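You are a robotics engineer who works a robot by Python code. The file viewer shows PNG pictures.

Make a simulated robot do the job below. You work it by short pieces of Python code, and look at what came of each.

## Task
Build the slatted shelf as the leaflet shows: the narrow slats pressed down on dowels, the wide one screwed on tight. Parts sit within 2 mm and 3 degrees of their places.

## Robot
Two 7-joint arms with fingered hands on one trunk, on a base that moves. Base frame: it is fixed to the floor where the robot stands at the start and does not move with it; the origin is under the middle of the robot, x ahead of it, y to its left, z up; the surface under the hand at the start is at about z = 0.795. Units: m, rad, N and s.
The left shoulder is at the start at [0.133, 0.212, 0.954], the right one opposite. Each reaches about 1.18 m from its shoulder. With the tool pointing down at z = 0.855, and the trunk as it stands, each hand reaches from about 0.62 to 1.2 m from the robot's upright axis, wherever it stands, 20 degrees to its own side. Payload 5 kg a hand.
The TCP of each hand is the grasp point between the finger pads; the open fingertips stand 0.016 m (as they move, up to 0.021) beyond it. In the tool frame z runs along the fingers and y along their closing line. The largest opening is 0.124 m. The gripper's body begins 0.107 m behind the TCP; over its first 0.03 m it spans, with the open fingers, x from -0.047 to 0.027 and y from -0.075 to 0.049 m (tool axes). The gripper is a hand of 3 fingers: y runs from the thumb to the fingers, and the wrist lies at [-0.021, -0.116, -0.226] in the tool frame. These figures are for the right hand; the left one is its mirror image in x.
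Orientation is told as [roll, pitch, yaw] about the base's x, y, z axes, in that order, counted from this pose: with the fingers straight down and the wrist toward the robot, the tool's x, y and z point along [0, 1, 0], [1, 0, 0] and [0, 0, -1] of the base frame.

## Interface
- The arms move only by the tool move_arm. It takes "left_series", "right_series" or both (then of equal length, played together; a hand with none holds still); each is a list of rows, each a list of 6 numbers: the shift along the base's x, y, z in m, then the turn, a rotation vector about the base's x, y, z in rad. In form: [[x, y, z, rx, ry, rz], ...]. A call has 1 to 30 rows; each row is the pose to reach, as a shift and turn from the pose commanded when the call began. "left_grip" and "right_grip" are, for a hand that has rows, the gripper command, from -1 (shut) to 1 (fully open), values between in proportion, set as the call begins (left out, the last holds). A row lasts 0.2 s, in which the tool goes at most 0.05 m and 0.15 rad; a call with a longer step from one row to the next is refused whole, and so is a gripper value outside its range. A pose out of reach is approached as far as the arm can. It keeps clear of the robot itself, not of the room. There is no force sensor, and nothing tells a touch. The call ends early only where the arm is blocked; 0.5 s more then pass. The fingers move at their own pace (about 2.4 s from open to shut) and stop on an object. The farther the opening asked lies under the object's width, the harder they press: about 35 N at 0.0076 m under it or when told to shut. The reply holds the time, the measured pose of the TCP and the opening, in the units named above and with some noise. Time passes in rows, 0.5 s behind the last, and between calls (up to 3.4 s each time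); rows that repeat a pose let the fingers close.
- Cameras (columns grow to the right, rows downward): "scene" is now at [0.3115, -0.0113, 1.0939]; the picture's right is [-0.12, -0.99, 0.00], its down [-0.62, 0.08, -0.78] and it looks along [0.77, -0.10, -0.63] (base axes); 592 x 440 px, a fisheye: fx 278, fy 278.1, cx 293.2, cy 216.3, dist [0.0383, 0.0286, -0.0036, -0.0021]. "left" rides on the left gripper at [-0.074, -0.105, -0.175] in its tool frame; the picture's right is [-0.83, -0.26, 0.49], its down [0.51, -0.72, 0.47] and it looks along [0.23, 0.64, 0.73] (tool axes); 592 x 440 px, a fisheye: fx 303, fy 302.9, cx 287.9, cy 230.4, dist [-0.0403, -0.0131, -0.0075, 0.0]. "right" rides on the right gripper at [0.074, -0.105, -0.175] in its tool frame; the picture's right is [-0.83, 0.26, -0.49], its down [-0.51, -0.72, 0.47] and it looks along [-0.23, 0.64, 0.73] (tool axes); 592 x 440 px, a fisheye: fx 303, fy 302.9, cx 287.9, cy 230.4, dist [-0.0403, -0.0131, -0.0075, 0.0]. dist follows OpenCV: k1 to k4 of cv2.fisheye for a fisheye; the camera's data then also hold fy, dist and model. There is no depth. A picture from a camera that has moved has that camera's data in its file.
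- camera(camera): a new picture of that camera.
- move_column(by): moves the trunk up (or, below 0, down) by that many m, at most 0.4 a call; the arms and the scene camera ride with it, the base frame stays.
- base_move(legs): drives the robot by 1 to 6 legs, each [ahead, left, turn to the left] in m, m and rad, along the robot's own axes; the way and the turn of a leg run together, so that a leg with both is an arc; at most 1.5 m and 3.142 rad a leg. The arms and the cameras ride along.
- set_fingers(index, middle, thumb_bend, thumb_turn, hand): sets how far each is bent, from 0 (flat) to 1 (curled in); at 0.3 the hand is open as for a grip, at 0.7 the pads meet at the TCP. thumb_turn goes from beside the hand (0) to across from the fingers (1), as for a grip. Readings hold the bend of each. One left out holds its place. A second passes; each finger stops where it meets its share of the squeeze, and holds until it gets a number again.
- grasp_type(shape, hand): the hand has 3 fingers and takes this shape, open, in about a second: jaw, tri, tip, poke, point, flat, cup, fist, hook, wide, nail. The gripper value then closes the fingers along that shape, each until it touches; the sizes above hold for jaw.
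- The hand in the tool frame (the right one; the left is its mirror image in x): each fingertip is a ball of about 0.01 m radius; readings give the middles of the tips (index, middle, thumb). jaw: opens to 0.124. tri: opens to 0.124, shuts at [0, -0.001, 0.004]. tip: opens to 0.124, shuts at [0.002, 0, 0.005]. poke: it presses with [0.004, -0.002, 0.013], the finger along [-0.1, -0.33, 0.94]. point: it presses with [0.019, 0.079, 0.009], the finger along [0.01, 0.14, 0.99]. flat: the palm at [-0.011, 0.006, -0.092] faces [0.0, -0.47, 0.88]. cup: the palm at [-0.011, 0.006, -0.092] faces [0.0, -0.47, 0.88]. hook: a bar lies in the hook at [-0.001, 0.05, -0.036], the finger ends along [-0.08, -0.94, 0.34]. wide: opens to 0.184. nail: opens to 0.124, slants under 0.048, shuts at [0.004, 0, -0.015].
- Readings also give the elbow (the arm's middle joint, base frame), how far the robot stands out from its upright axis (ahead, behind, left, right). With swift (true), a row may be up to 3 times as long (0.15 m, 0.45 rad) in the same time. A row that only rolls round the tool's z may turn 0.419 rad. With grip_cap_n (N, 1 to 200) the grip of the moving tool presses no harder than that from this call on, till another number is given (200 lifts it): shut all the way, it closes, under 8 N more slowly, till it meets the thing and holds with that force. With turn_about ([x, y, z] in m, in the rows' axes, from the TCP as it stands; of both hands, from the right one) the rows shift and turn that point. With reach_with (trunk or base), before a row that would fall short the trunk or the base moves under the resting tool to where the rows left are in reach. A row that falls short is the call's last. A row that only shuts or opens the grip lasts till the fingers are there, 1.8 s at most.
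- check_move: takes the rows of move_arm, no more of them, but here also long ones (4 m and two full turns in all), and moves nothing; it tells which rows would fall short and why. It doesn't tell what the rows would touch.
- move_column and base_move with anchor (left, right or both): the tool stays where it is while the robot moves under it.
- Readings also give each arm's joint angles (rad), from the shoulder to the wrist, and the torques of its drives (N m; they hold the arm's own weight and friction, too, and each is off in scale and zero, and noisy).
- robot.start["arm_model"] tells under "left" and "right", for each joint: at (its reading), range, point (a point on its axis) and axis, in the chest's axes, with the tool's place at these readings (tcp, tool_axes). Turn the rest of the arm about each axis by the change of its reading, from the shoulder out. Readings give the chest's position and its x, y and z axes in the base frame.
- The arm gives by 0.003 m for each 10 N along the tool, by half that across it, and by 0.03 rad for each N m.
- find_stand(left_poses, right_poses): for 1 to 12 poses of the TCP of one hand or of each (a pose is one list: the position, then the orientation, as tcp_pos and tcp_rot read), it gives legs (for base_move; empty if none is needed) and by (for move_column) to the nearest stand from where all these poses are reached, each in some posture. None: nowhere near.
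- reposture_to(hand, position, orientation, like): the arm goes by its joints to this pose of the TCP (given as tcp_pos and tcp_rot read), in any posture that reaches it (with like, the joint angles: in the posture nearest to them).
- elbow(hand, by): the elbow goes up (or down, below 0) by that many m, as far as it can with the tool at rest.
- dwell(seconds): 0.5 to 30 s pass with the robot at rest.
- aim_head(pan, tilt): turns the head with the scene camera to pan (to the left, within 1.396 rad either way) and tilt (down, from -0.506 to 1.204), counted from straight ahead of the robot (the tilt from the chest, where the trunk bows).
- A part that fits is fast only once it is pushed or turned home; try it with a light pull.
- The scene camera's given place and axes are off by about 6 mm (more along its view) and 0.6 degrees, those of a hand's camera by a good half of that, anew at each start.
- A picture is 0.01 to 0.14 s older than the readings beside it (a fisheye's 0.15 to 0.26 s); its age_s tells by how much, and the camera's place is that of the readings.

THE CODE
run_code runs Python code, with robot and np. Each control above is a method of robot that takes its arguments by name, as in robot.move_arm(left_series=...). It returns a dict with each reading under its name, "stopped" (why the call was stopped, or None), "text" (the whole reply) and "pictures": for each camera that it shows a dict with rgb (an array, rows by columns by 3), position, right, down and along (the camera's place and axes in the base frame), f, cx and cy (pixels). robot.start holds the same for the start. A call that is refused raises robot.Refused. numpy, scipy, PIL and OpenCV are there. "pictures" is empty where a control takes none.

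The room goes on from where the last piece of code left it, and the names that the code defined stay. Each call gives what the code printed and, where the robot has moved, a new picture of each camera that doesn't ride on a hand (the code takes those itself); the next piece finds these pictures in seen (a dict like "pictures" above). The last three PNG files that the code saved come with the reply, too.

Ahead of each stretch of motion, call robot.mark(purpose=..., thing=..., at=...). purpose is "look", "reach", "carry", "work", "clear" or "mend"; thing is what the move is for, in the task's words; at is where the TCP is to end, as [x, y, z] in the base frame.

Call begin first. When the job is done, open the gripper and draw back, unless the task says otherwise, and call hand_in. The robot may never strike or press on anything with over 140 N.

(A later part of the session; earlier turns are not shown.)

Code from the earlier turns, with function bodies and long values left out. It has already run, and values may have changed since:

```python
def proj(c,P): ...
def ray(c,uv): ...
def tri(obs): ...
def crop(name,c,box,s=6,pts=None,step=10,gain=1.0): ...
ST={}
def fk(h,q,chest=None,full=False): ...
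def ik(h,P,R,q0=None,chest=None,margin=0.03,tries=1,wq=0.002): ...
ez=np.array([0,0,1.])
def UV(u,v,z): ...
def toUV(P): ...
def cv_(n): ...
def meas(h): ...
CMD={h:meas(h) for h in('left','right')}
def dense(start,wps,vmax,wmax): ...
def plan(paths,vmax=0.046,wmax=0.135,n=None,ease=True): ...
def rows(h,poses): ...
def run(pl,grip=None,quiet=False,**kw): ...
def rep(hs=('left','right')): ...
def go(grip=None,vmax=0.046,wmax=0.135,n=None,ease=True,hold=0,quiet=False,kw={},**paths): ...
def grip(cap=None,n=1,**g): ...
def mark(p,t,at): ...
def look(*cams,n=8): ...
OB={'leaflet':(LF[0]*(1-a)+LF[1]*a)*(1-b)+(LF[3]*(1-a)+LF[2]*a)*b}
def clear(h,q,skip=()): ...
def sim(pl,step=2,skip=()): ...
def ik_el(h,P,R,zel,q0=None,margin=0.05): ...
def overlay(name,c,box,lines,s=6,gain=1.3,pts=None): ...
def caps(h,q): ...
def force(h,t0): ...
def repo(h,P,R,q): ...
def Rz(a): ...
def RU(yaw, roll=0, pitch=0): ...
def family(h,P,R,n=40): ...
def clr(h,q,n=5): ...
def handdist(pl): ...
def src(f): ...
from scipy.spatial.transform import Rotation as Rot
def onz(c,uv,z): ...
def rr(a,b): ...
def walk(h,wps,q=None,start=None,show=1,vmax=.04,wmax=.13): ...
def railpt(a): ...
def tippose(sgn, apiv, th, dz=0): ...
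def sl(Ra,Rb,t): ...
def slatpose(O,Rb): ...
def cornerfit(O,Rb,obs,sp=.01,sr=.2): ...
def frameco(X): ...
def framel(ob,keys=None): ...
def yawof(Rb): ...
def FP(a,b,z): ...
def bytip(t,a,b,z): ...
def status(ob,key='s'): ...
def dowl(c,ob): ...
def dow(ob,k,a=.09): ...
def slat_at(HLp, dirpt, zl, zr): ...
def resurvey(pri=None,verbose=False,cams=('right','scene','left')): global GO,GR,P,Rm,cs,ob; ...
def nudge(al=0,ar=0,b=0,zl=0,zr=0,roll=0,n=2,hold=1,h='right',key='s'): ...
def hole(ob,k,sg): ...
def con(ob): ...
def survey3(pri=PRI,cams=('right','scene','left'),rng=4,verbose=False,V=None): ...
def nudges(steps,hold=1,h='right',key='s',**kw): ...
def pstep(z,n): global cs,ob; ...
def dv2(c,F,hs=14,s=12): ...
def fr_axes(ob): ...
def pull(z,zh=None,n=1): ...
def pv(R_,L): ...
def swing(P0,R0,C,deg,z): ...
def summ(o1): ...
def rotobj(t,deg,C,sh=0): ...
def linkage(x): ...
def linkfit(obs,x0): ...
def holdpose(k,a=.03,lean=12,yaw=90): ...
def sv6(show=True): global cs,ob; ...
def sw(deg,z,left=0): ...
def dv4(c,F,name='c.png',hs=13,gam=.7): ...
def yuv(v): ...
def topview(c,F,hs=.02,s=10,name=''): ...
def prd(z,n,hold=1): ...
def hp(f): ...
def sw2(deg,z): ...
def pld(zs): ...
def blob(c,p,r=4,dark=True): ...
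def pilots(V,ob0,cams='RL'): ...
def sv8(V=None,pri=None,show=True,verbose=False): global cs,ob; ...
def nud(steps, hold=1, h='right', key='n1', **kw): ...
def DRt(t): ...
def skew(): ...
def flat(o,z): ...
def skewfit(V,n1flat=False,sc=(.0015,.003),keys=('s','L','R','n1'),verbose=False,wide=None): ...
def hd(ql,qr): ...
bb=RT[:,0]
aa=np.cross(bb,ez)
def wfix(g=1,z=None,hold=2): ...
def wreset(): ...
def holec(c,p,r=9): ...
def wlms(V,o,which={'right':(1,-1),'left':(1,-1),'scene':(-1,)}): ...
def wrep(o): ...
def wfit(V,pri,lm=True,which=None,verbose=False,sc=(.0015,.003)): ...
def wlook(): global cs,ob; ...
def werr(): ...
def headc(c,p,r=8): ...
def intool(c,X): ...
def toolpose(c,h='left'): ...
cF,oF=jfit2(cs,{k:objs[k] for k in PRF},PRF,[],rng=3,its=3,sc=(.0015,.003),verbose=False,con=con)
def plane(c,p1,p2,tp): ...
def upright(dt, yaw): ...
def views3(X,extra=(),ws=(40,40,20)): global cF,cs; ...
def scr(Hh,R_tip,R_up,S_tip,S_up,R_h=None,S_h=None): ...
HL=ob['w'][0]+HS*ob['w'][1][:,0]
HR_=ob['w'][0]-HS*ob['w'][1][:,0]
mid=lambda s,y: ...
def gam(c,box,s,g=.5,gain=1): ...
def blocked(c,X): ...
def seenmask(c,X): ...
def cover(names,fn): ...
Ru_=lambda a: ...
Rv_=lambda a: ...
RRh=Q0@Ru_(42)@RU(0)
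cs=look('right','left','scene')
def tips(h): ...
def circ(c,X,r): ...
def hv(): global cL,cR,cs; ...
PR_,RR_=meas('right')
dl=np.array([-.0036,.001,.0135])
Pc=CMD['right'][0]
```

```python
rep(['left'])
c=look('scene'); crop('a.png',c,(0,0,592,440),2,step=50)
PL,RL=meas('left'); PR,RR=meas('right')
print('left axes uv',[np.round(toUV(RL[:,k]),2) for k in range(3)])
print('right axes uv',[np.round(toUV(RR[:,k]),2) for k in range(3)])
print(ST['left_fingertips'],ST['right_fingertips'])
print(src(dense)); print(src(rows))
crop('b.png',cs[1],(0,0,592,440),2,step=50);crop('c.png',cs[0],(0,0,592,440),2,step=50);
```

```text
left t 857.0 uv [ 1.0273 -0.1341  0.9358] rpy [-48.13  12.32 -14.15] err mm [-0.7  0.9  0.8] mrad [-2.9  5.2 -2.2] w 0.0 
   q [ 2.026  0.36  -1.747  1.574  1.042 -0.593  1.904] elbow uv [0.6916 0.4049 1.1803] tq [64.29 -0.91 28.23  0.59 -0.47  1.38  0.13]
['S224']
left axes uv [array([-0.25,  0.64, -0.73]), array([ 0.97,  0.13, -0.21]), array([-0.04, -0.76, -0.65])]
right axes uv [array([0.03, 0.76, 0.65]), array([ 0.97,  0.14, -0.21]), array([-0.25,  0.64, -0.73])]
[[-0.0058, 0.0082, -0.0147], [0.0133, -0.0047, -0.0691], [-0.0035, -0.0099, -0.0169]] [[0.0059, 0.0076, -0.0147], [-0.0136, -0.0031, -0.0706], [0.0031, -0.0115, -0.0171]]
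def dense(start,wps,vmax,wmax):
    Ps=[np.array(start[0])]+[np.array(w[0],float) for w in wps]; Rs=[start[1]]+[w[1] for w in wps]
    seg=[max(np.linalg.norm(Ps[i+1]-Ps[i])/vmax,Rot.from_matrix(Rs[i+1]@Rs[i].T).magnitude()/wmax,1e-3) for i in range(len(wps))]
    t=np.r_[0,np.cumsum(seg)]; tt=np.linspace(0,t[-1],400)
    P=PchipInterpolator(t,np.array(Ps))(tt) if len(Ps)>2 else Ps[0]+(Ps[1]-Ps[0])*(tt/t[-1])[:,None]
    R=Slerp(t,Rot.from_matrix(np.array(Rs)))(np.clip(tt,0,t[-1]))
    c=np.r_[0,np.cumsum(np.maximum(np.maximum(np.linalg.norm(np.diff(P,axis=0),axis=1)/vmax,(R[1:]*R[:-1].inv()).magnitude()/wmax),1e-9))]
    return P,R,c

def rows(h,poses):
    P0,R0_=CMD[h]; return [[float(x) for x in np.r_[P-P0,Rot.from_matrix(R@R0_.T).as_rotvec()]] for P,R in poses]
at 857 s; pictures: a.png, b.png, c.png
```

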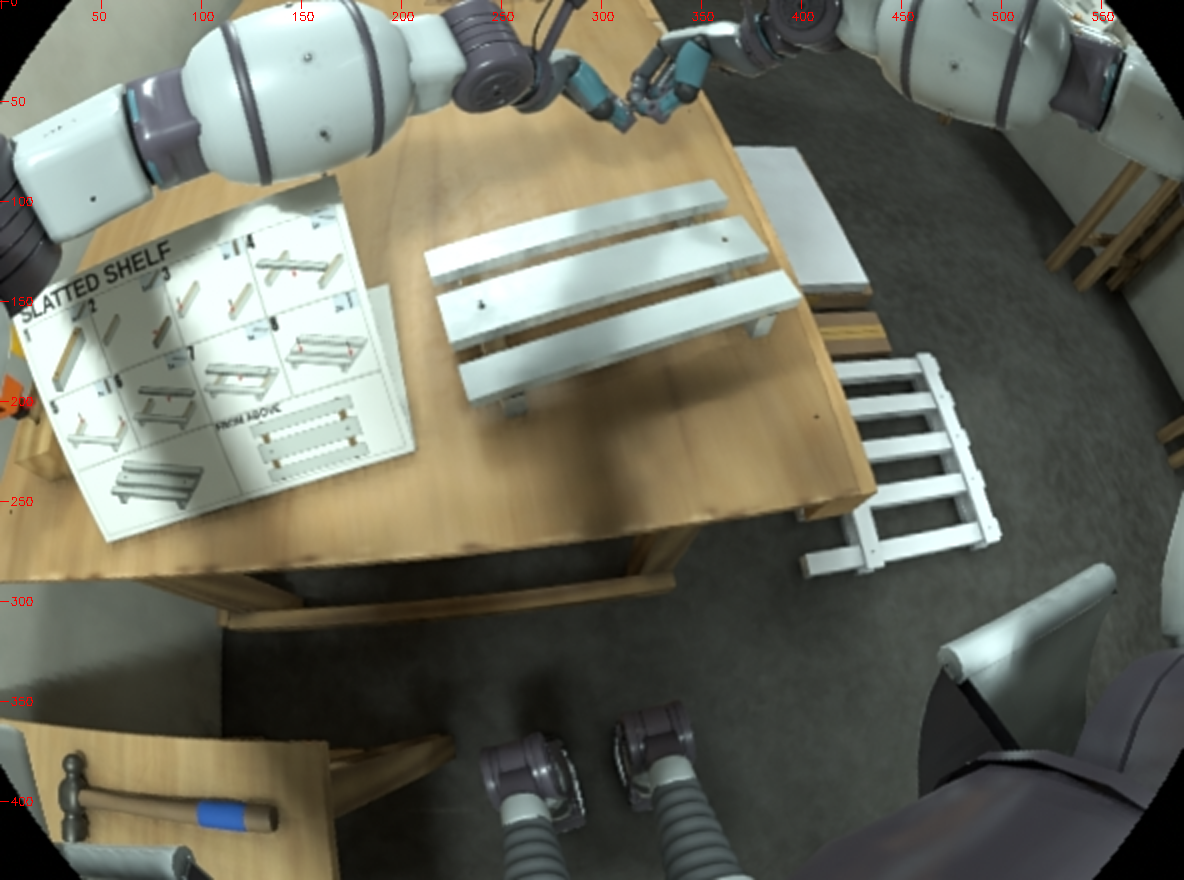

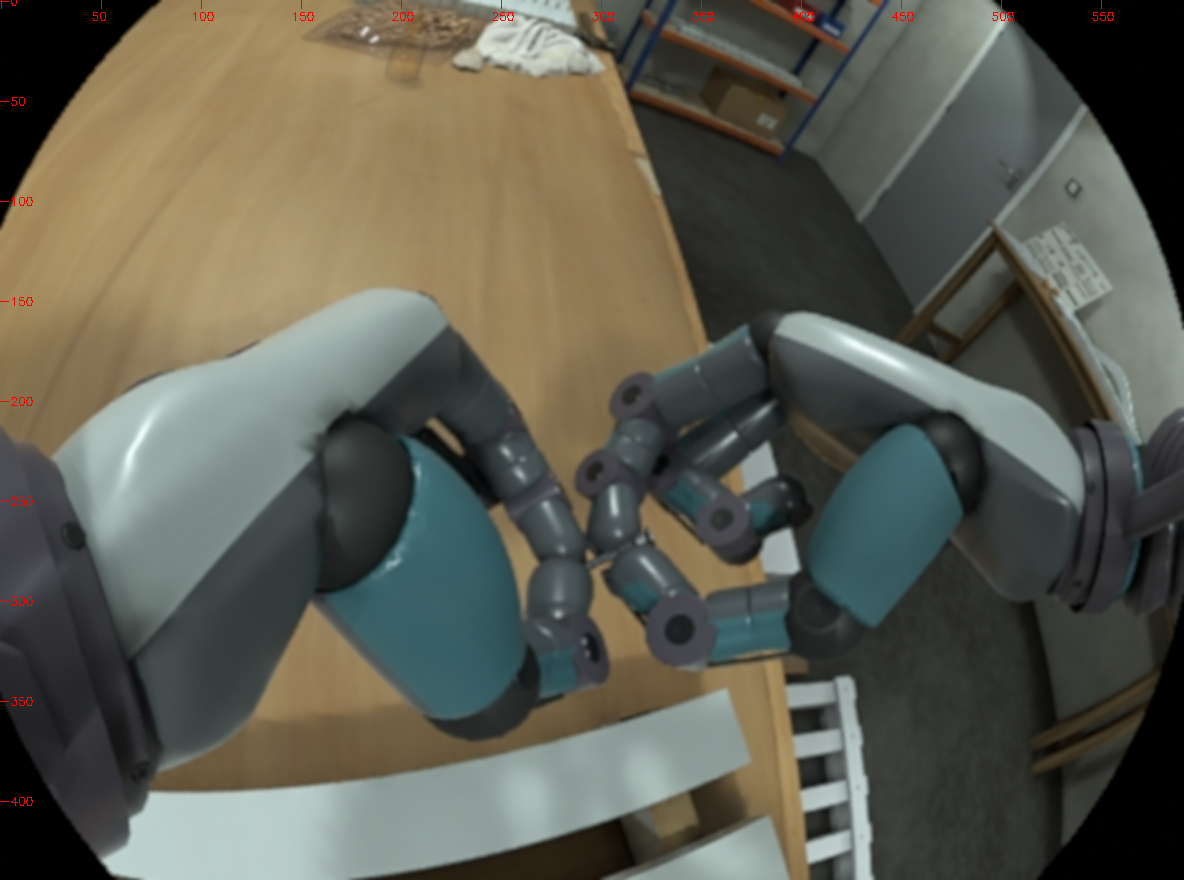

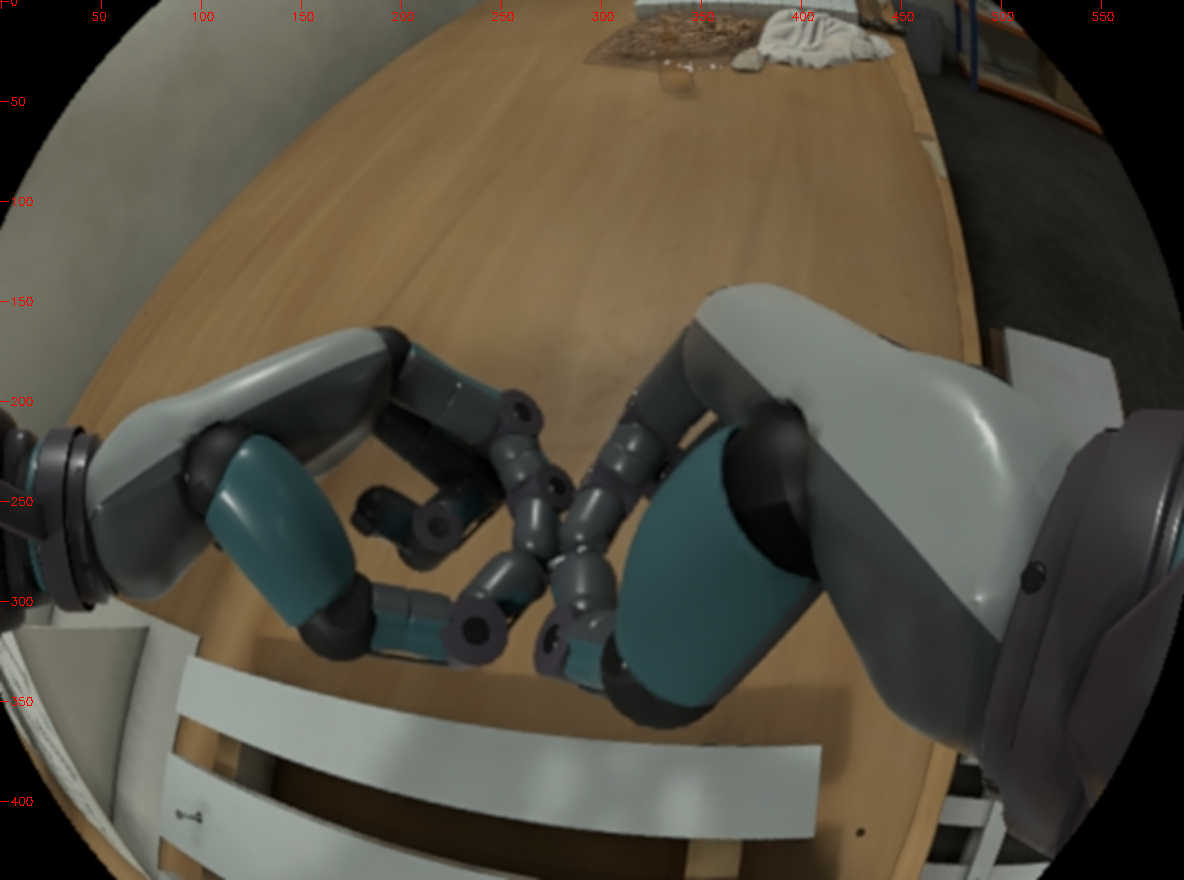

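```python
def camat(h,P,Rm):
    c0=cs[1] if h=='left' else cs[0]; P0,R0=meas(h); Q=Rm@R0.T
    c=dict(c0); c['position']=P+Q@(np.array(c0['position'])-P0)
    for k in('right','down','along'): c[k]=Q@np.array(c0[k])
    return c
TIP=np.array([.005,-.001,.014])
for yaw in (5,20,35):
    Rg=RU(yaw); Pg=HR_+ez*.015-Rg@TIP
    print('yaw',yaw,toUV(Pg)); qg,p=walk('right',[(UV(.97,-.19,.93),RU(yaw*.7+3,20,6)),(Pg,Rg)],show=4)
    for (u,v,z,y,ro,pi) in [(.95,-.04,.905,-15,-40,10),(.96,-.06,.90,-30,-35,10),(.97,-.06,.90,-45,-25,10)]:
        Pl,Rl=UV(u,v,z),RU(y,ro,pi); ql,e=ik('left',Pl,Rl); c=camat('left',Pl,Rl); d=toUV(c['position']-HR_)
        print('  ',np.round(ql,2),'e %.1f'%(e*1e3),'px',np.round(proj(c,HR_[None])[0]),'cam-hole',np.round(d,3),'az %.0f'%np.rad2deg(np.arctan2(d[1],d[0])),hd(ql,qg),clr('left',ql,1))
    d=toUV(camat('right',Pg,Rg)['position']-HR_); print('   right cam az %.0f'%np.rad2deg(np.arctan2(d[1],d[0])))
```

```text
yaw 5 [ 0.8847 -0.2397  0.8819]
0 [ 1.016 -0.155  0.94 ] [ 2.22  1.07 -1.93  1.69  1.82 -0.61  0.73] dq 0.15 e 0.0 356 thumb/le el [ 0.61 -0.57  1.23]
4 [ 0.937 -0.211  0.915] [ 2.33  1.19 -2.03  2.02  1.14 -0.82  1.09] dq 0.18 e 0.0 370 cam/le el [ 0.56 -0.61  1.25]
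6 [ 0.885 -0.24   0.882] [ 2.3   1.25 -2.08  2.2   0.81 -1.    1.25] dq 0.15 e 0.0 356 cam/le el [ 0.54 -0.62  1.23]
   [ 1.86  0.55 -1.54  1.62  1.61 -0.7   0.75] e 0.1 px [442. 273.] cam-hole [0.013 0.277 0.245] az 87 134 fing/fing ['17 fore/leaflet']
   [ 1.8   0.42 -1.41  1.44  1.72 -0.93  0.37] e 0.1 px [430. 241.] cam-hole [0.038 0.253 0.245] az 81 110 fing/fing ['6 fore/leaflet']
   [ 1.84  0.33 -1.41  1.33  1.73 -1.09  0.08] e 0.1 px [425. 195.] cam-hole [0.045 0.236 0.25 ] az 79 107 fing/fing ['27 fore/leaflet']
   right cam az 152
yaw 20 [ 0.8859 -0.2391  0.8819]
0 [ 1.019 -0.153  0.94 ] [ 2.19  1.06 -1.9   1.66  1.9  -0.63  0.62] dq 0.07 e 0.0 357 thumb/le el [ 0.61 -0.57  1.23]
4 [ 0.942 -0.207  0.918] [ 2.3   1.19 -2.    1.95  1.37 -0.74  0.71] dq 0.22 e 0.0 381 fing/le el [ 0.56 -0.61  1.24]
6 [ 0.886 -0.239  0.882] [ 2.27  1.29 -2.03  2.15  0.95 -0.83  0.89] dq 0.20 e 0.0 386 cam/le el [ 0.52 -0.63  1.23]
   [ 1.86  0.55 -1.54  1.62  1.61 -0.7   0.75] e 0.1 px [442. 273.] cam-hole [0.013 0.277 0.245] az 87 125 fing/fing ['17 fore/leaflet']
   [ 1.8   0.42 -1.41  1.44  1.72 -0.93  0.37] e 0.1 px [430. 241.] cam-hole [0.038 0.253 0.245] az 81 102 fing/fing ['6 fore/leaflet']
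   [ 1.84  0.33 -1.41  1.33  1.73 -1.09  0.08] e 0.1 px [425. 195.] cam-hole [0.045 0.236 0.25 ] az 79 99 fing/fing ['27 fore/leaflet']
   right cam az 167
yaw 35 [ 0.8869 -0.2383  0.8819]
0 [ 1.023 -0.15   0.941] [ 2.17  1.05 -1.87  1.63  1.96 -0.64  0.54] dq 0.10 e 0.0 356 thumb/le el [ 0.62 -0.57  1.22]
4 [ 0.966 -0.193  0.929] [ 2.23  1.13 -1.9   1.77  1.78 -0.75  0.26] dq 0.07 e 0.0 368 fing/le el [ 0.59 -0.59  1.23]
7 [ 0.887 -0.238  0.882] [ 2.22  1.31 -1.97  2.09  1.2  -0.72  0.45] dq 0.20 e 0.0 381 fing/le el [ 0.51 -0.64  1.22]
   [ 1.86  0.55 -1.54  1.62  1.61 -0.7   0.75] e 0.1 px [442. 273.] cam-hole [0.013 0.277 0.245] az 87 118 fing/fing ['17 fore/leaflet']
   [ 1.8   0.42 -1.41  1.44  1.72 -0.93  0.37] e 0.1 px [430. 241.] cam-hole [0.038 0.253 0.245] az 81 95 fing/fing ['6 fore/leaflet']
   [ 1.84  0.33 -1.41  1.33  1.73 -1.09  0.08] e 0.1 px [425. 195.] cam-hole [0.045 0.236 0.25 ] az 79 92 fing/fing ['27 fore/leaflet']
   right cam az -178
at 857 s; pictures: none, as the robot has not moved
```

```python
Rg=RU(18); Pg=HR_+ez*.015-Rg@TIP; qg,p=walk('right',[(UV(.97,-.19,.93),RU(14,20,6)),(Pg,Rg)],show=9)
res=[]
for u in(.96,.99,1.02):
  for v in(-.07,-.10,-.13):
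    for y,ro,pi in[(-10,-35,10),(-20,-25,10),(-35,-20,10),(-45,-25,0),(0,-40,12),(-30,-30,20)]:
        Pl,Rl=UV(u,v,.90),RU(y,ro,pi); ql,e=ik('left',Pl,Rl); c=camat('left',Pl,Rl); d=toUV(c['position']-HR_)
        cl=clear('left',ql)[0]; h=float(hd(ql,qg).split()[0])
        if e<1e-3 and cl>.035 and h>45: res.append((np.linalg.norm(d),u,v,y,ro,pi,np.round(proj(c,HR_[None])[0]),round(np.rad2deg(np.arctan2(d[1],d[0]))),round(cl*1e3),h,np.round(ql,2)))
for r in sorted(res,key=lambda r:r[0])[:14]: print(r)
```

```text
0 [ 1.018 -0.154  0.94 ] [ 2.2   1.06 -1.91  1.67  1.88 -0.62  0.65] dq 0.09 e 0.0 357 thumb/le el [ 0.61 -0.57  1.23]
6 [ 0.886 -0.239  0.882] [ 2.28  1.29 -2.05  2.16  0.93 -0.85  0.94] dq 0.19 e 0.0 382 cam/le el [ 0.52 -0.63  1.23]
(np.float64(0.2881893907765712), 0.96, -0.13, -20, -25, 10, array([429., 293.]), 85, 66, 50.0, array([ 2.02,  0.31, -1.71,  1.52,  1.47, -0.79,  0.88]))
(np.float64(0.291072938044399), 0.99, -0.13, -20, -25, 10, array([450., 314.]), 73, 58, 68.0, array([ 1.99,  0.28, -1.65,  1.42,  1.51, -0.82,  0.78]))
(np.float64(0.29204896355564386), 0.99, -0.13, -35, -20, 10, array([450., 268.]), 73, 58, 64.0, array([ 1.94,  0.22, -1.56,  1.31,  1.6 , -0.96,  0.4 ]))
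(np.float64(0.2956405830594743), 0.96, -0.13, -10, -35, 10, array([416., 326.]), 85, 46, 55.0, array([ 2.02,  0.37, -1.76,  1.59,  1.4 , -0.62,  1.15]))
(np.float64(0.29674931021597106), 0.96, -0.13, 0, -40, 12, array([406., 349.]), 87, 47, 53.0, array([ 2.06,  0.38, -1.84,  1.65,  1.23, -0.53,  1.51]))
(np.float64(0.29697438537258697), 1.02, -0.13, -20, -25, 10, array([470., 334.]), 63, 52, 82.0, array([ 1.96,  0.24, -1.6 ,  1.31,  1.54, -0.85,  0.69]))
(np.float64(0.2981102564378369), 1.02, -0.13, -35, -20, 10, array([475., 282.]), 62, 57, 89.0, array([ 1.92,  0.17, -1.51,  1.2 ,  1.61, -0.99,  0.31]))
(np.float64(0.29850181812745574), 0.99, -0.13, -10, -35, 10, array([432., 350.]), 75, 36, 64.0, array([ 1.98,  0.34, -1.69,  1.49,  1.45, -0.66,  1.04]))
(np.float64(0.29930955126682096), 0.99, -0.13, 0, -40, 12, array([418., 376.]), 77, 35, 60.0, array([ 2.03,  0.36, -1.79,  1.55,  1.32, -0.55,  1.37]))
(np.float64(0.30415197829269797), 0.96, -0.1, -20, -25, 10, array([445., 272.]), 86, 58, 75.0, array([ 2.02,  0.36, -1.7 ,  1.55,  1.49, -0.79,  0.84]))
(np.float64(0.30498140019058667), 0.96, -0.1, -35, -20, 10, array([434., 230.]), 85, 57, 66.0, array([ 1.96,  0.31, -1.59,  1.45,  1.59, -0.93,  0.45]))
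(np.float64(0.3068855751008657), 0.99, -0.1, -20, -25, 10, array([466., 292.]), 76, 51, 93.0, array([ 1.99,  0.33, -1.65,  1.45,  1.52, -0.82,  0.75]))
(np.float64(0.307881117221758), 0.99, -0.1, -35, -20, 10, array([459., 244.]), 76, 52, 84.0, array([ 1.94,  0.27, -1.55,  1.35,  1.61, -0.96,  0.37]))
(np.float64(0.31248853820678985), 1.02, -0.1, -20, -25, 10, array([485., 311.]), 67, 47, 108.0, array([ 1.96,  0.29, -1.6 ,  1.34,  1.55, -0.86,  0.66]))
at 857 s; pictures: none, as the robot has not moved
```

```python
P0,R0=CMD['left']; Pw=P0-R0[:,2]*.035
mark('clear','second screw (handed to the right hand)',Pw)
run({'left':[(P0,R0)]*3+[(P0-R0[:,2]*d,R0) for d in(.004,.012,.024,.035,.035)]},{'left':2*.018/.124-1})
print(ST['right_fingertips'],ST['right_width'])
cs=look('right','left','scene'); cR,cL=cv_(cs[0]),cv_(cs[1]); P,Rm=meas('right'); tg=np.array([P+Rm@np.array([.0045,-.001,-.025]),P+Rm@TIP])
for c,nm,w in((cR,'a',40),(cL,'b',50),(cv_(cs[2]),'c',25)):
    m=proj(c,tg).mean(0).round().astype(int); crop(nm+'.png',c,(m[0]-w,m[1]-w,m[0]+w,m[1]+w),int(900/(2*w)),pts=proj(c,tg),gain=1.4 if nm!='c' else 1)
```

```text
left t 860.1 uv [ 1.028  -0.107   0.9576] rpy [-48.13  12.2  -14.04] err mm [-1.2  1.6 -0.3] mrad [-2.7  3.2 -0.2] w 0.0177 
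   q [ 2.065  0.412 -1.749  1.604  1.107 -0.592  1.855] elbow uv [0.6811 0.4263 1.1962] tq [63.6  -0.63 28.16 -0.34 -0.4   1.48  0.13]
[[0.0059, 0.0076, -0.0147], [-0.0136, -0.0031, -0.0706], [0.0036, -0.0098, -0.0174]] 0.0
['R225', 'L225', 'S225']
at 860 s; pictures: scene, a.png, b.png, c.png
```

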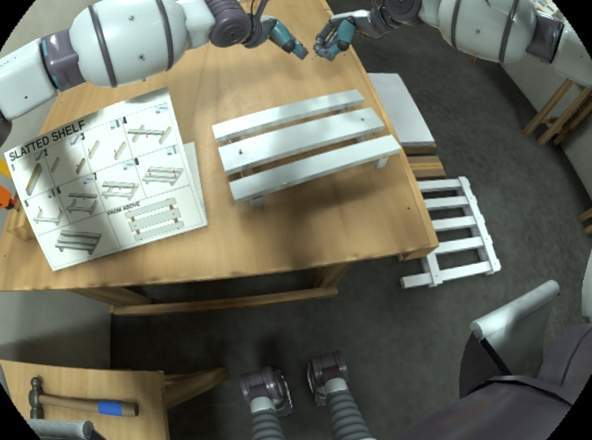

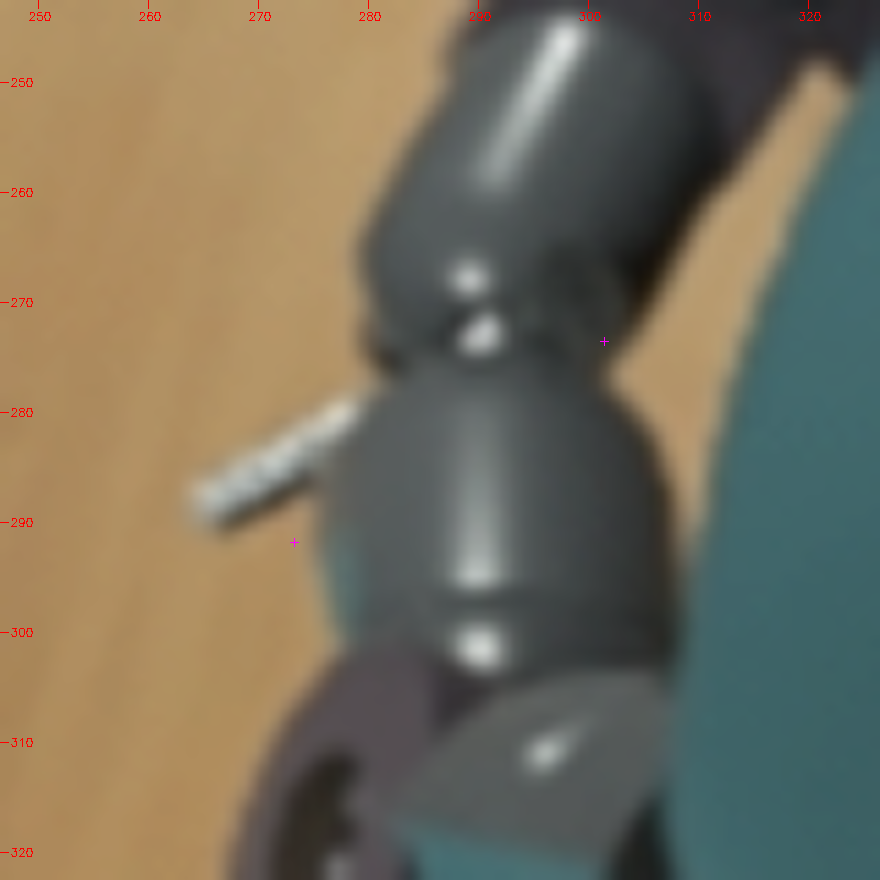

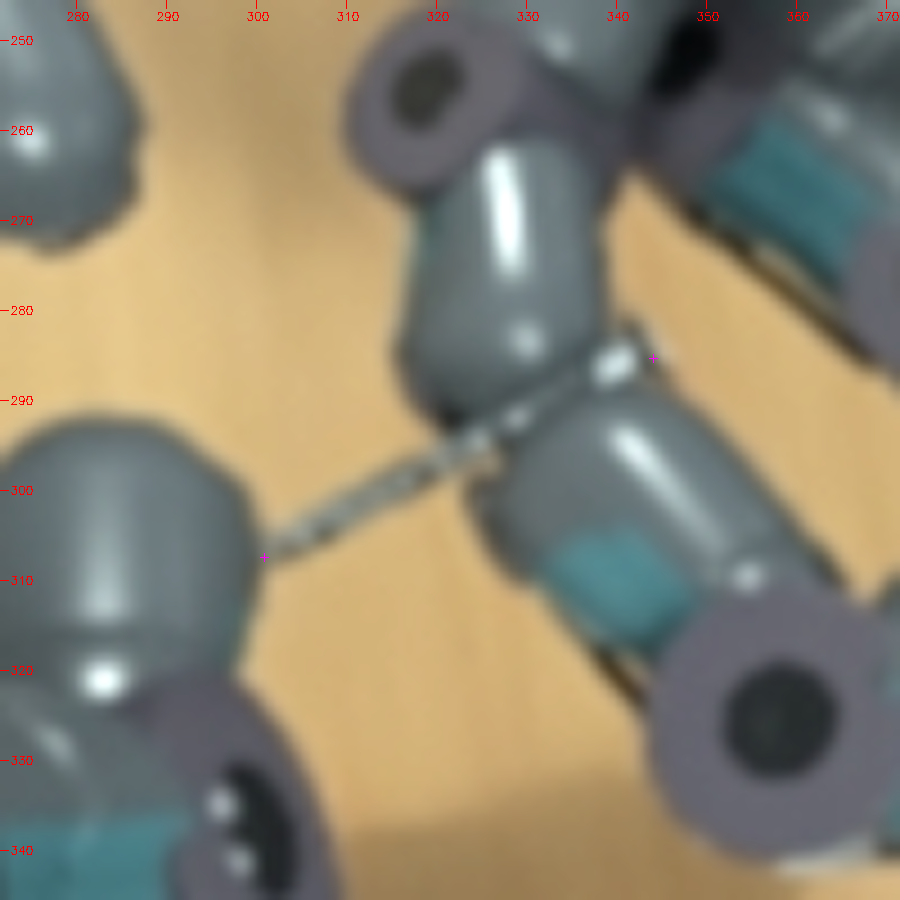

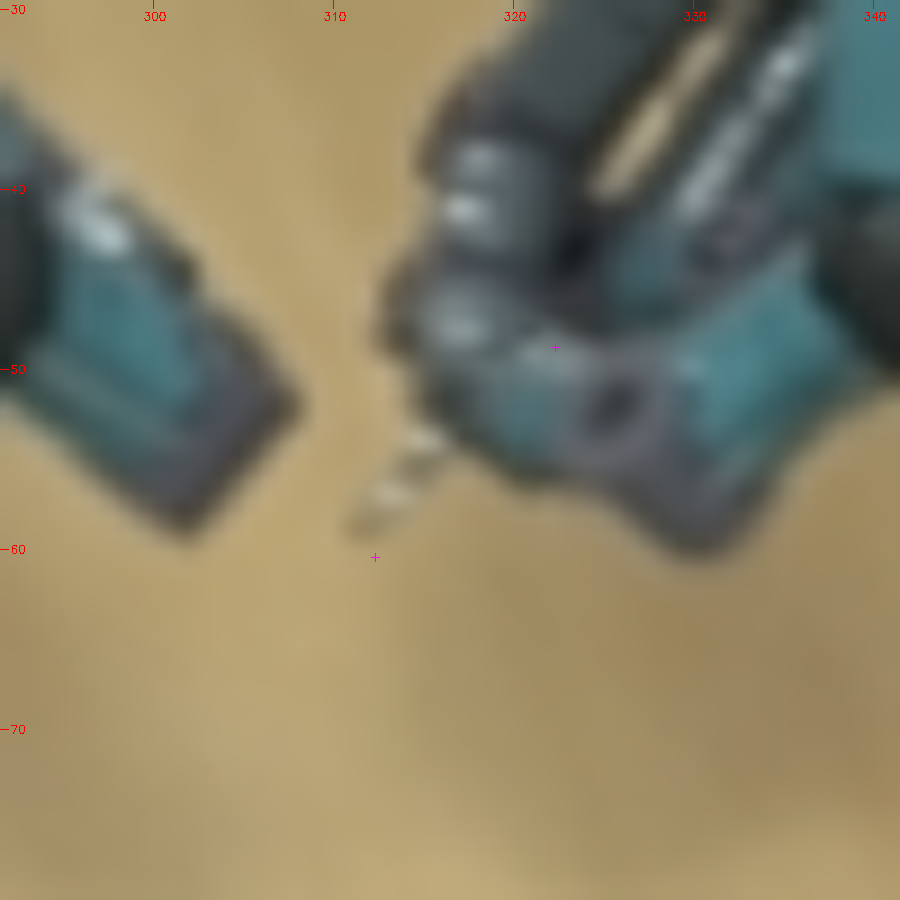

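```python
cS=cv_(cs[2]); P,Rm=meas('right')
T,r=tri([(cR,np.array([265.3,288.7])),(cL,np.array([301,307.]))]); print((T-P)@Rm*1e3,r,proj(cS,T[None]))
nR=np.cross(ray(cR,np.array([265.3,288.7])),ray(cR,np.array([290.8,273.5]))); nL=np.cross(ray(cL,np.array([301,307.])),ray(cL,np.array([343,284.6])))
nS=np.cross(ray(cS,np.array([311.5,58.8])),ray(cS,np.array([315.8,54.])))
d=np.cross(nR,nL); d/=np.linalg.norm(d); print(d@Rm, 'plane angle',np.rad2deg(np.arccos(abs(nR@nL)/np.linalg.norm(nR)/np.linalg.norm(nL))))
# head: on the left ray, 39 mm from the tip
rr=ray(cL,np.array([343,284.6])); o=np.array(cL['position']); ts=np.linspace(.15,.3,1500); X=o+ts[:,None]*rr; dd=np.linalg.norm(X-T,axis=1)
for i in np.where(np.diff(np.sign(dd-.0392)))[0]: print((X[i]-P)@Rm*1e3,proj(cR,X[i][None]))
print(dd.min())
Hd,r=tri([(cR,np.array([291,273.2])),(cL,np.array([340,286.3]))]); print((Hd-P)@Rm*1e3,r,np.linalg.norm(Hd-T))
```

```text
[12.5914 -4.0338 10.8802] [array([-0.1,  0.6]), array([-0. , -0.5])] [[311.3672  58.3424]]
[ 0.0969 -0.0597  0.9935] plane angle 29.716640080957323
[ 20.5067  -7.9565 -27.3475] [[279.3882 269.1598]]
[ -5.5935   5.     -22.6232] [[313.9707 274.572 ]]
0.036321217352125686
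[ 10.7021  -3.2452 -22.9266] [array([ 0. , -0.1]), array([0. , 0.1])] 0.033868764229959464
at 860 s; pictures: none, as the robot has not moved
```

```python
TIP=np.array([.0115,-.002,.014]); DT=np.array([.06,-.02,1.])
Rg=upright(DT,18); Pg=HR_+ez*.012-Rg@TIP
PoL,RoL=UV(.972,-.112,.902),RU(-20,-25,10)
pl=plan({'right':[(UV(.97,-.19,.925),RU(13,19,6)),(Pg+ez*.012+UV(.012,.008,0),Rg),(Pg,Rg)],'left':[(UV(1.0,-.10,.935),RU(-7,-37,11)),(PoL,RoL)]},vmax=.022,wmax=.09)
print(len(pl['right'])); handdist(pl); sim(pl)
mark('carry','second screw to the right hole',Pg)
for h in pl: pl[h]+= [pl[h][-1]]*2
run(pl)
print(ST['right_fingertips'])
oF=views3(HR_,[meas('right')[0]+meas('right')[1]@TIP],ws=(30,30,20))
```

```text
12
['-17 fing/fing', '-8 fing/fing', '2 fing/fing', '12 fing/fing', '21 fing/fing', '31 fing/fing', '40 fing/fing', '50 fing/fing', '59 fing/fing', '67 fing/fing', '72 fing/fing', '74 fing/fing']
right ['357 thumb/le', '370 fing/le', '378 fing/le', '378 cam/le', '372 cam/le', '377 cam/le', '377 cam/le'] 
  q [ 2.3082  1.275  -2.0837  2.1753  0.8481 -0.8774  0.9838] elbow [ 0.525  -0.6313  1.2304]
left ['67 fore/le', '66 fore/le', '62 fore/le', '63 fore/le', '66 fore/le', '68 fore/le', '68 fore/le'] 
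  q [ 2.0785  0.321  -1.7711  1.4985  1.5689 -0.7384  0.8189] elbow [0.6988 0.3867 1.2006]
right t 862.9 uv [ 0.8878 -0.2459  0.8783] rpy [-3.5  -1.15 -3.95] err mm [-0.4 -1.6 -1.3] mrad [-1.  -0.4  0.2] w 0.0 
   q [ 2.358  1.274 -2.135  2.18   0.848 -0.867  0.993] elbow uv [ 0.5248 -0.6311  1.2332] tq [ 20.28 -10.71  13.36   1.53  -0.84   0.99   0.09]
left t 862.9 uv [ 0.9725 -0.112   0.902 ] rpy [-25.5    9.05 -46.07] err mm [0.5 0.  0. ] mrad [-2.5  1.1  3.9] w 0.0177 
   q [ 2.115  0.318 -1.817  1.503  1.604 -0.705  0.824] elbow uv [0.6997 0.3854 1.214 ] tq [64.73  0.2  27.65 -1.6   0.23  1.31  0.21]
[[0.0059, 0.0076, -0.0147], [-0.0136, -0.0031, -0.0706], [0.0036, -0.0098, -0.0174]]
['R226', 'L226', 'S226']
 L [-0.2  0.2  0. ] R [-0.5  0.2 -0. ] skew 0.04
at 863 s; pictures: scene, a.png, b.png, c.png
```

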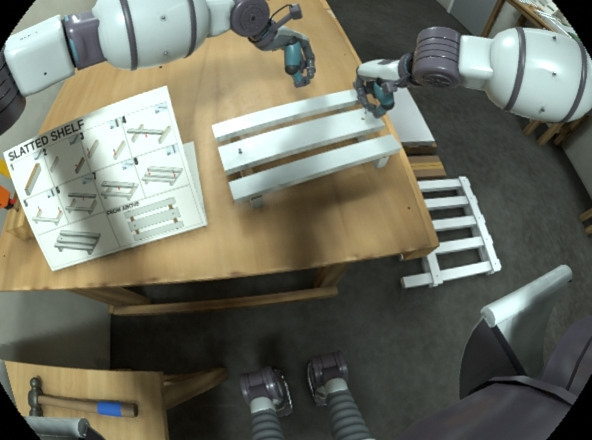

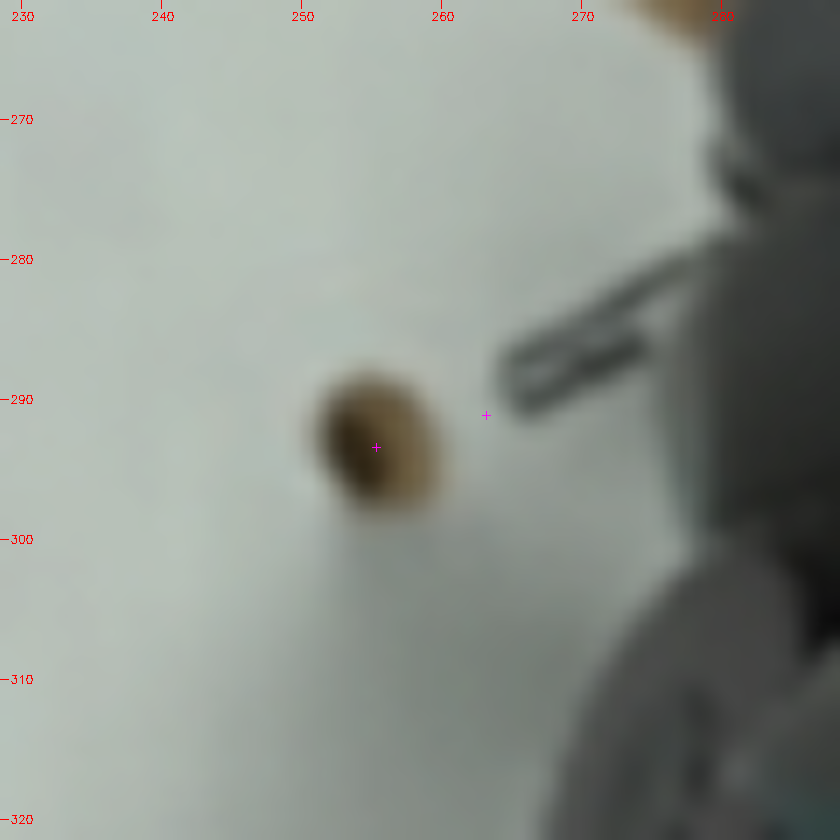

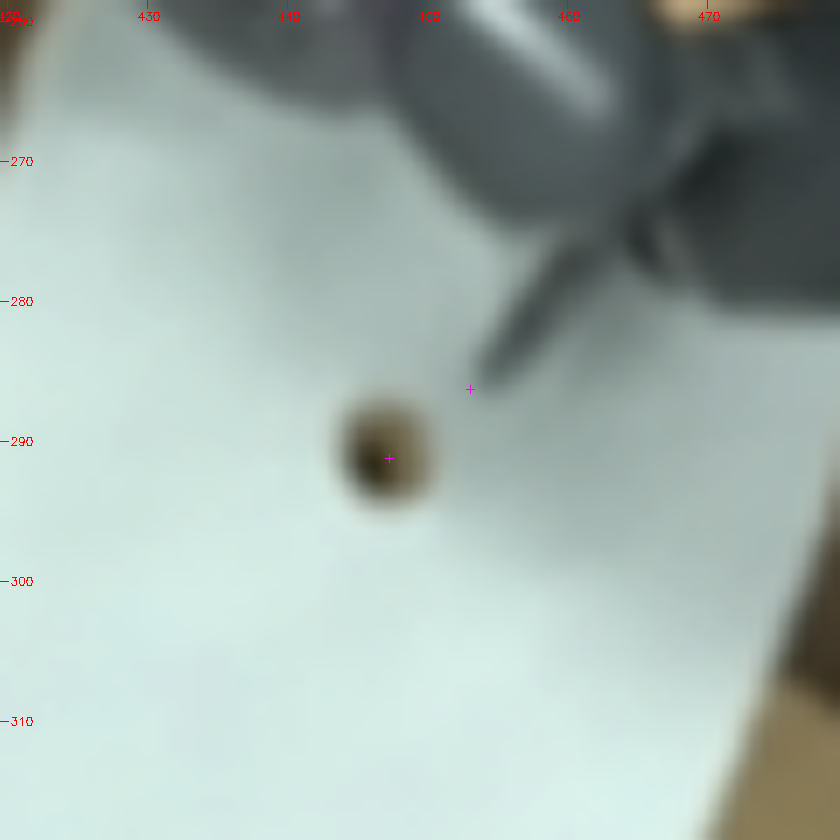

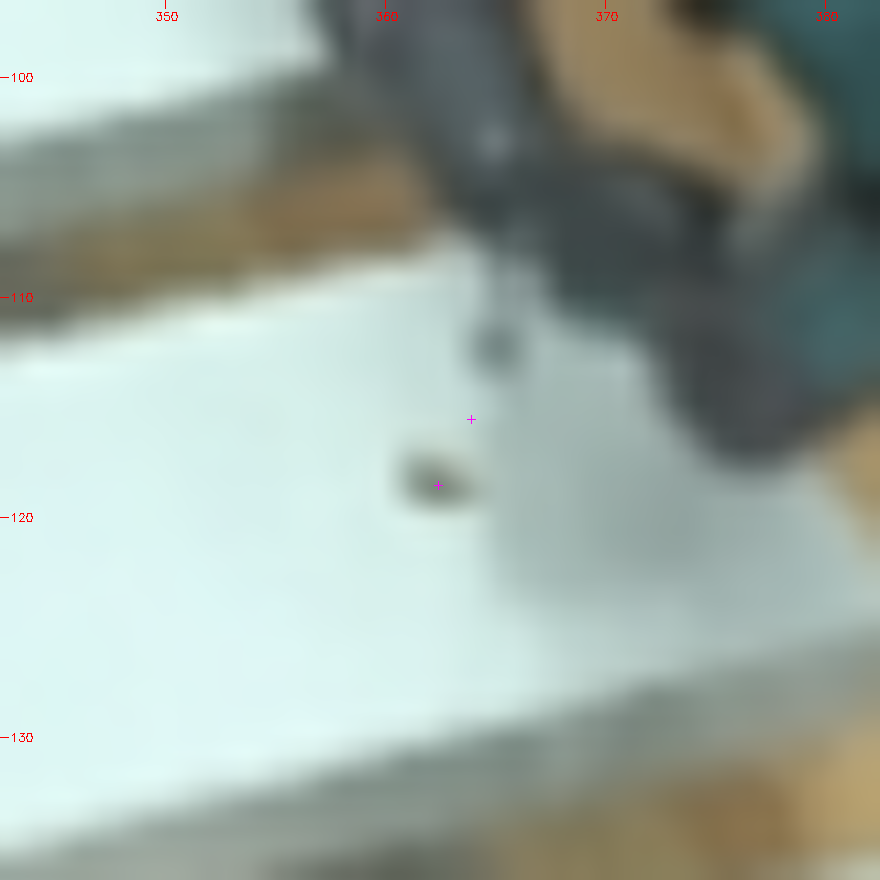

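```python
def scr2(Hh,R_tip,R_up,L_tip,L_up,R_h=None,L_h=None):
    cR,cL=cF[0],cF[1]
    oR=np.zeros(2) if R_h is None else proj(cR,Hh[None])[0]-R_h; oL=np.zeros(2) if L_h is None else proj(cL,Hh[None])[0]-L_h
    T,res=tri([(cR,np.array(R_tip)+oR),(cL,np.array(L_tip)+oL)])
    nR=np.cross(ray(cR,np.array(R_tip)+oR),ray(cR,np.array(R_up)+oR)); nL=np.cross(ray(cL,np.array(L_tip)+oL),ray(cL,np.array(L_up)+oL))
    d=np.cross(nR,nL); d/=np.linalg.norm(d)*-np.sign(d[2])
    print('tip-hole uv',np.round(toUV(T-Hh)*1e3,1),res,'dir uv',np.round(toUV(d),3),'off',np.round(oR,1),np.round(oL,1)); return T,d
hR,hL=holec(cF[0],(255.3,293.4),7),holec(cF[1],(447,291),6); print(hR,hL)
T,d=scr2(HR_,(266.1,289.1),(278,282.3),(454.3,285.2),(461.3,276),hR,hL)
P,Rm=meas('right'); print((T-P)@Rm*1e3,d@Rm)
```

```text
[255.5322 293.5448] [447.0843 290.9233]
tip-hole uv [-0.4 -1.  14.8] [array([-0.6, -0.1]), array([ 0.1, -0.4])] dir uv [-0.111  0.051 -0.992] off [-0.1 -0.1] [0.2 0.3]
[11.8234 -1.7445  9.8312] [ 0.143  -0.1099  0.9836]
at 863 s; pictures: none, as the robot has not moved
```

```python
up=np.array([T+ez*s for s in(0,.01,.02,.03,.039)])
overlay('a.png',cF[0],(250,250,320,305),[np.array([T,T+ez*.039])],s=14,gain=1.9)
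overlay('b.png',cF[1],(435,235,495,300),[np.array([T,T+ez*.039])],s=14,gain=1.7)
```

```text
at 863 s; pictures: a.png, b.png
```

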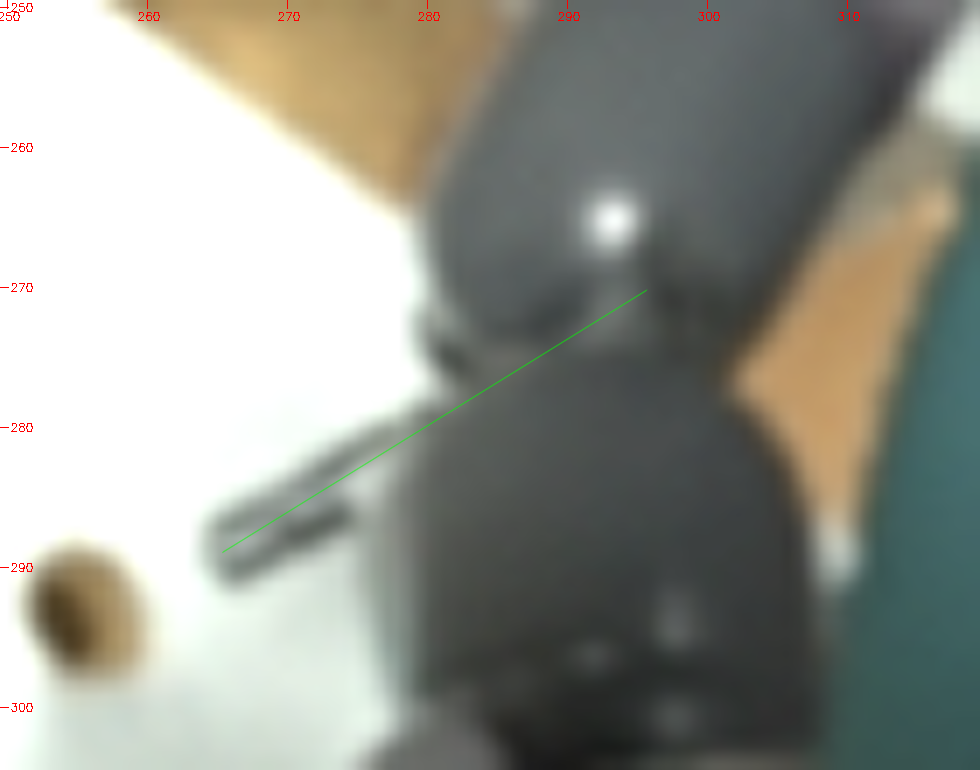

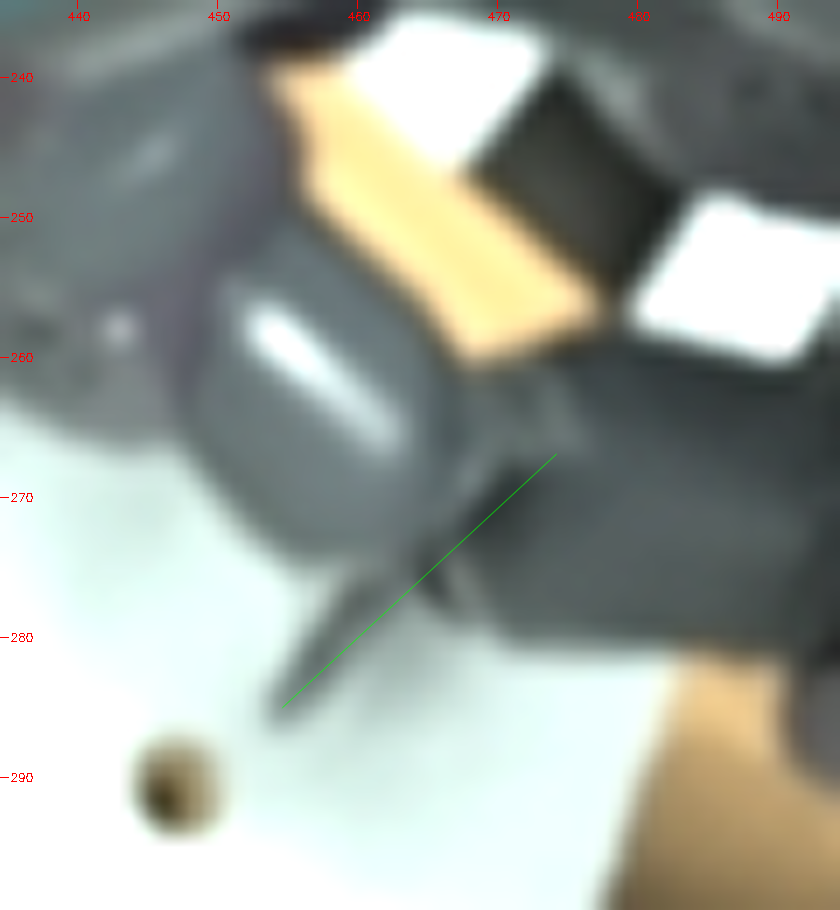

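```python
T,d=scr2(HR_,(266.1,289.1),(297.5,270),(454.3,285.2),(471.5,263.5),hR,hL)
P,Rm=meas('right'); TIP=(T-P)@Rm; DT=d@Rm; print(TIP,DT)
ax=np.cross(d,-ez); Q=Rot.from_rotvec(ax/np.linalg.norm(ax)*np.arcsin(np.linalg.norm(ax))).as_matrix()
Rn=Q@CMD['right'][1]; Pn=HR_+ez*.002-Rn@TIP+(CMD['right'][0]-P)*.5
mark('carry','second screw into the right hole',Pn-ez*.014)
go(right=[(Pn,Rn)],n=3,hold=2)
oF=views3(HR_,[meas('right')[0]+meas('right')[1]@TIP],ws=(30,30,20))
```

```text
tip-hole uv [-0.4 -1.  14.8] [array([-0.6, -0.1]), array([ 0.1, -0.4])] dir uv [-0.092  0.029 -0.995] off [-0.1 -0.1] [0.2 0.3]
[ 0.0118 -0.0017  0.0098] [ 0.1166 -0.0986  0.9883]
right t 864.0 uv [ 0.8875 -0.2434  0.8656] rpy [-6.7  -5.61 -3.9 ] err mm [ 0.1  0.5 -1.2] mrad [-0.8  0.5 -2.2] w 0.0 
   q [ 2.33   1.271 -2.166  2.22   0.637 -0.876  1.122] elbow uv [ 0.5251 -0.6309  1.2302] tq [19.07 -8.89 12.56  1.7  -0.98  0.93  0.26]
['R227', 'L227', 'S227']
 L [-0.1  0.3  0. ] R [-0.4  0.3 -0. ] skew -0.02
at 864 s; pictures: scene, a.png, b.png, c.png
```

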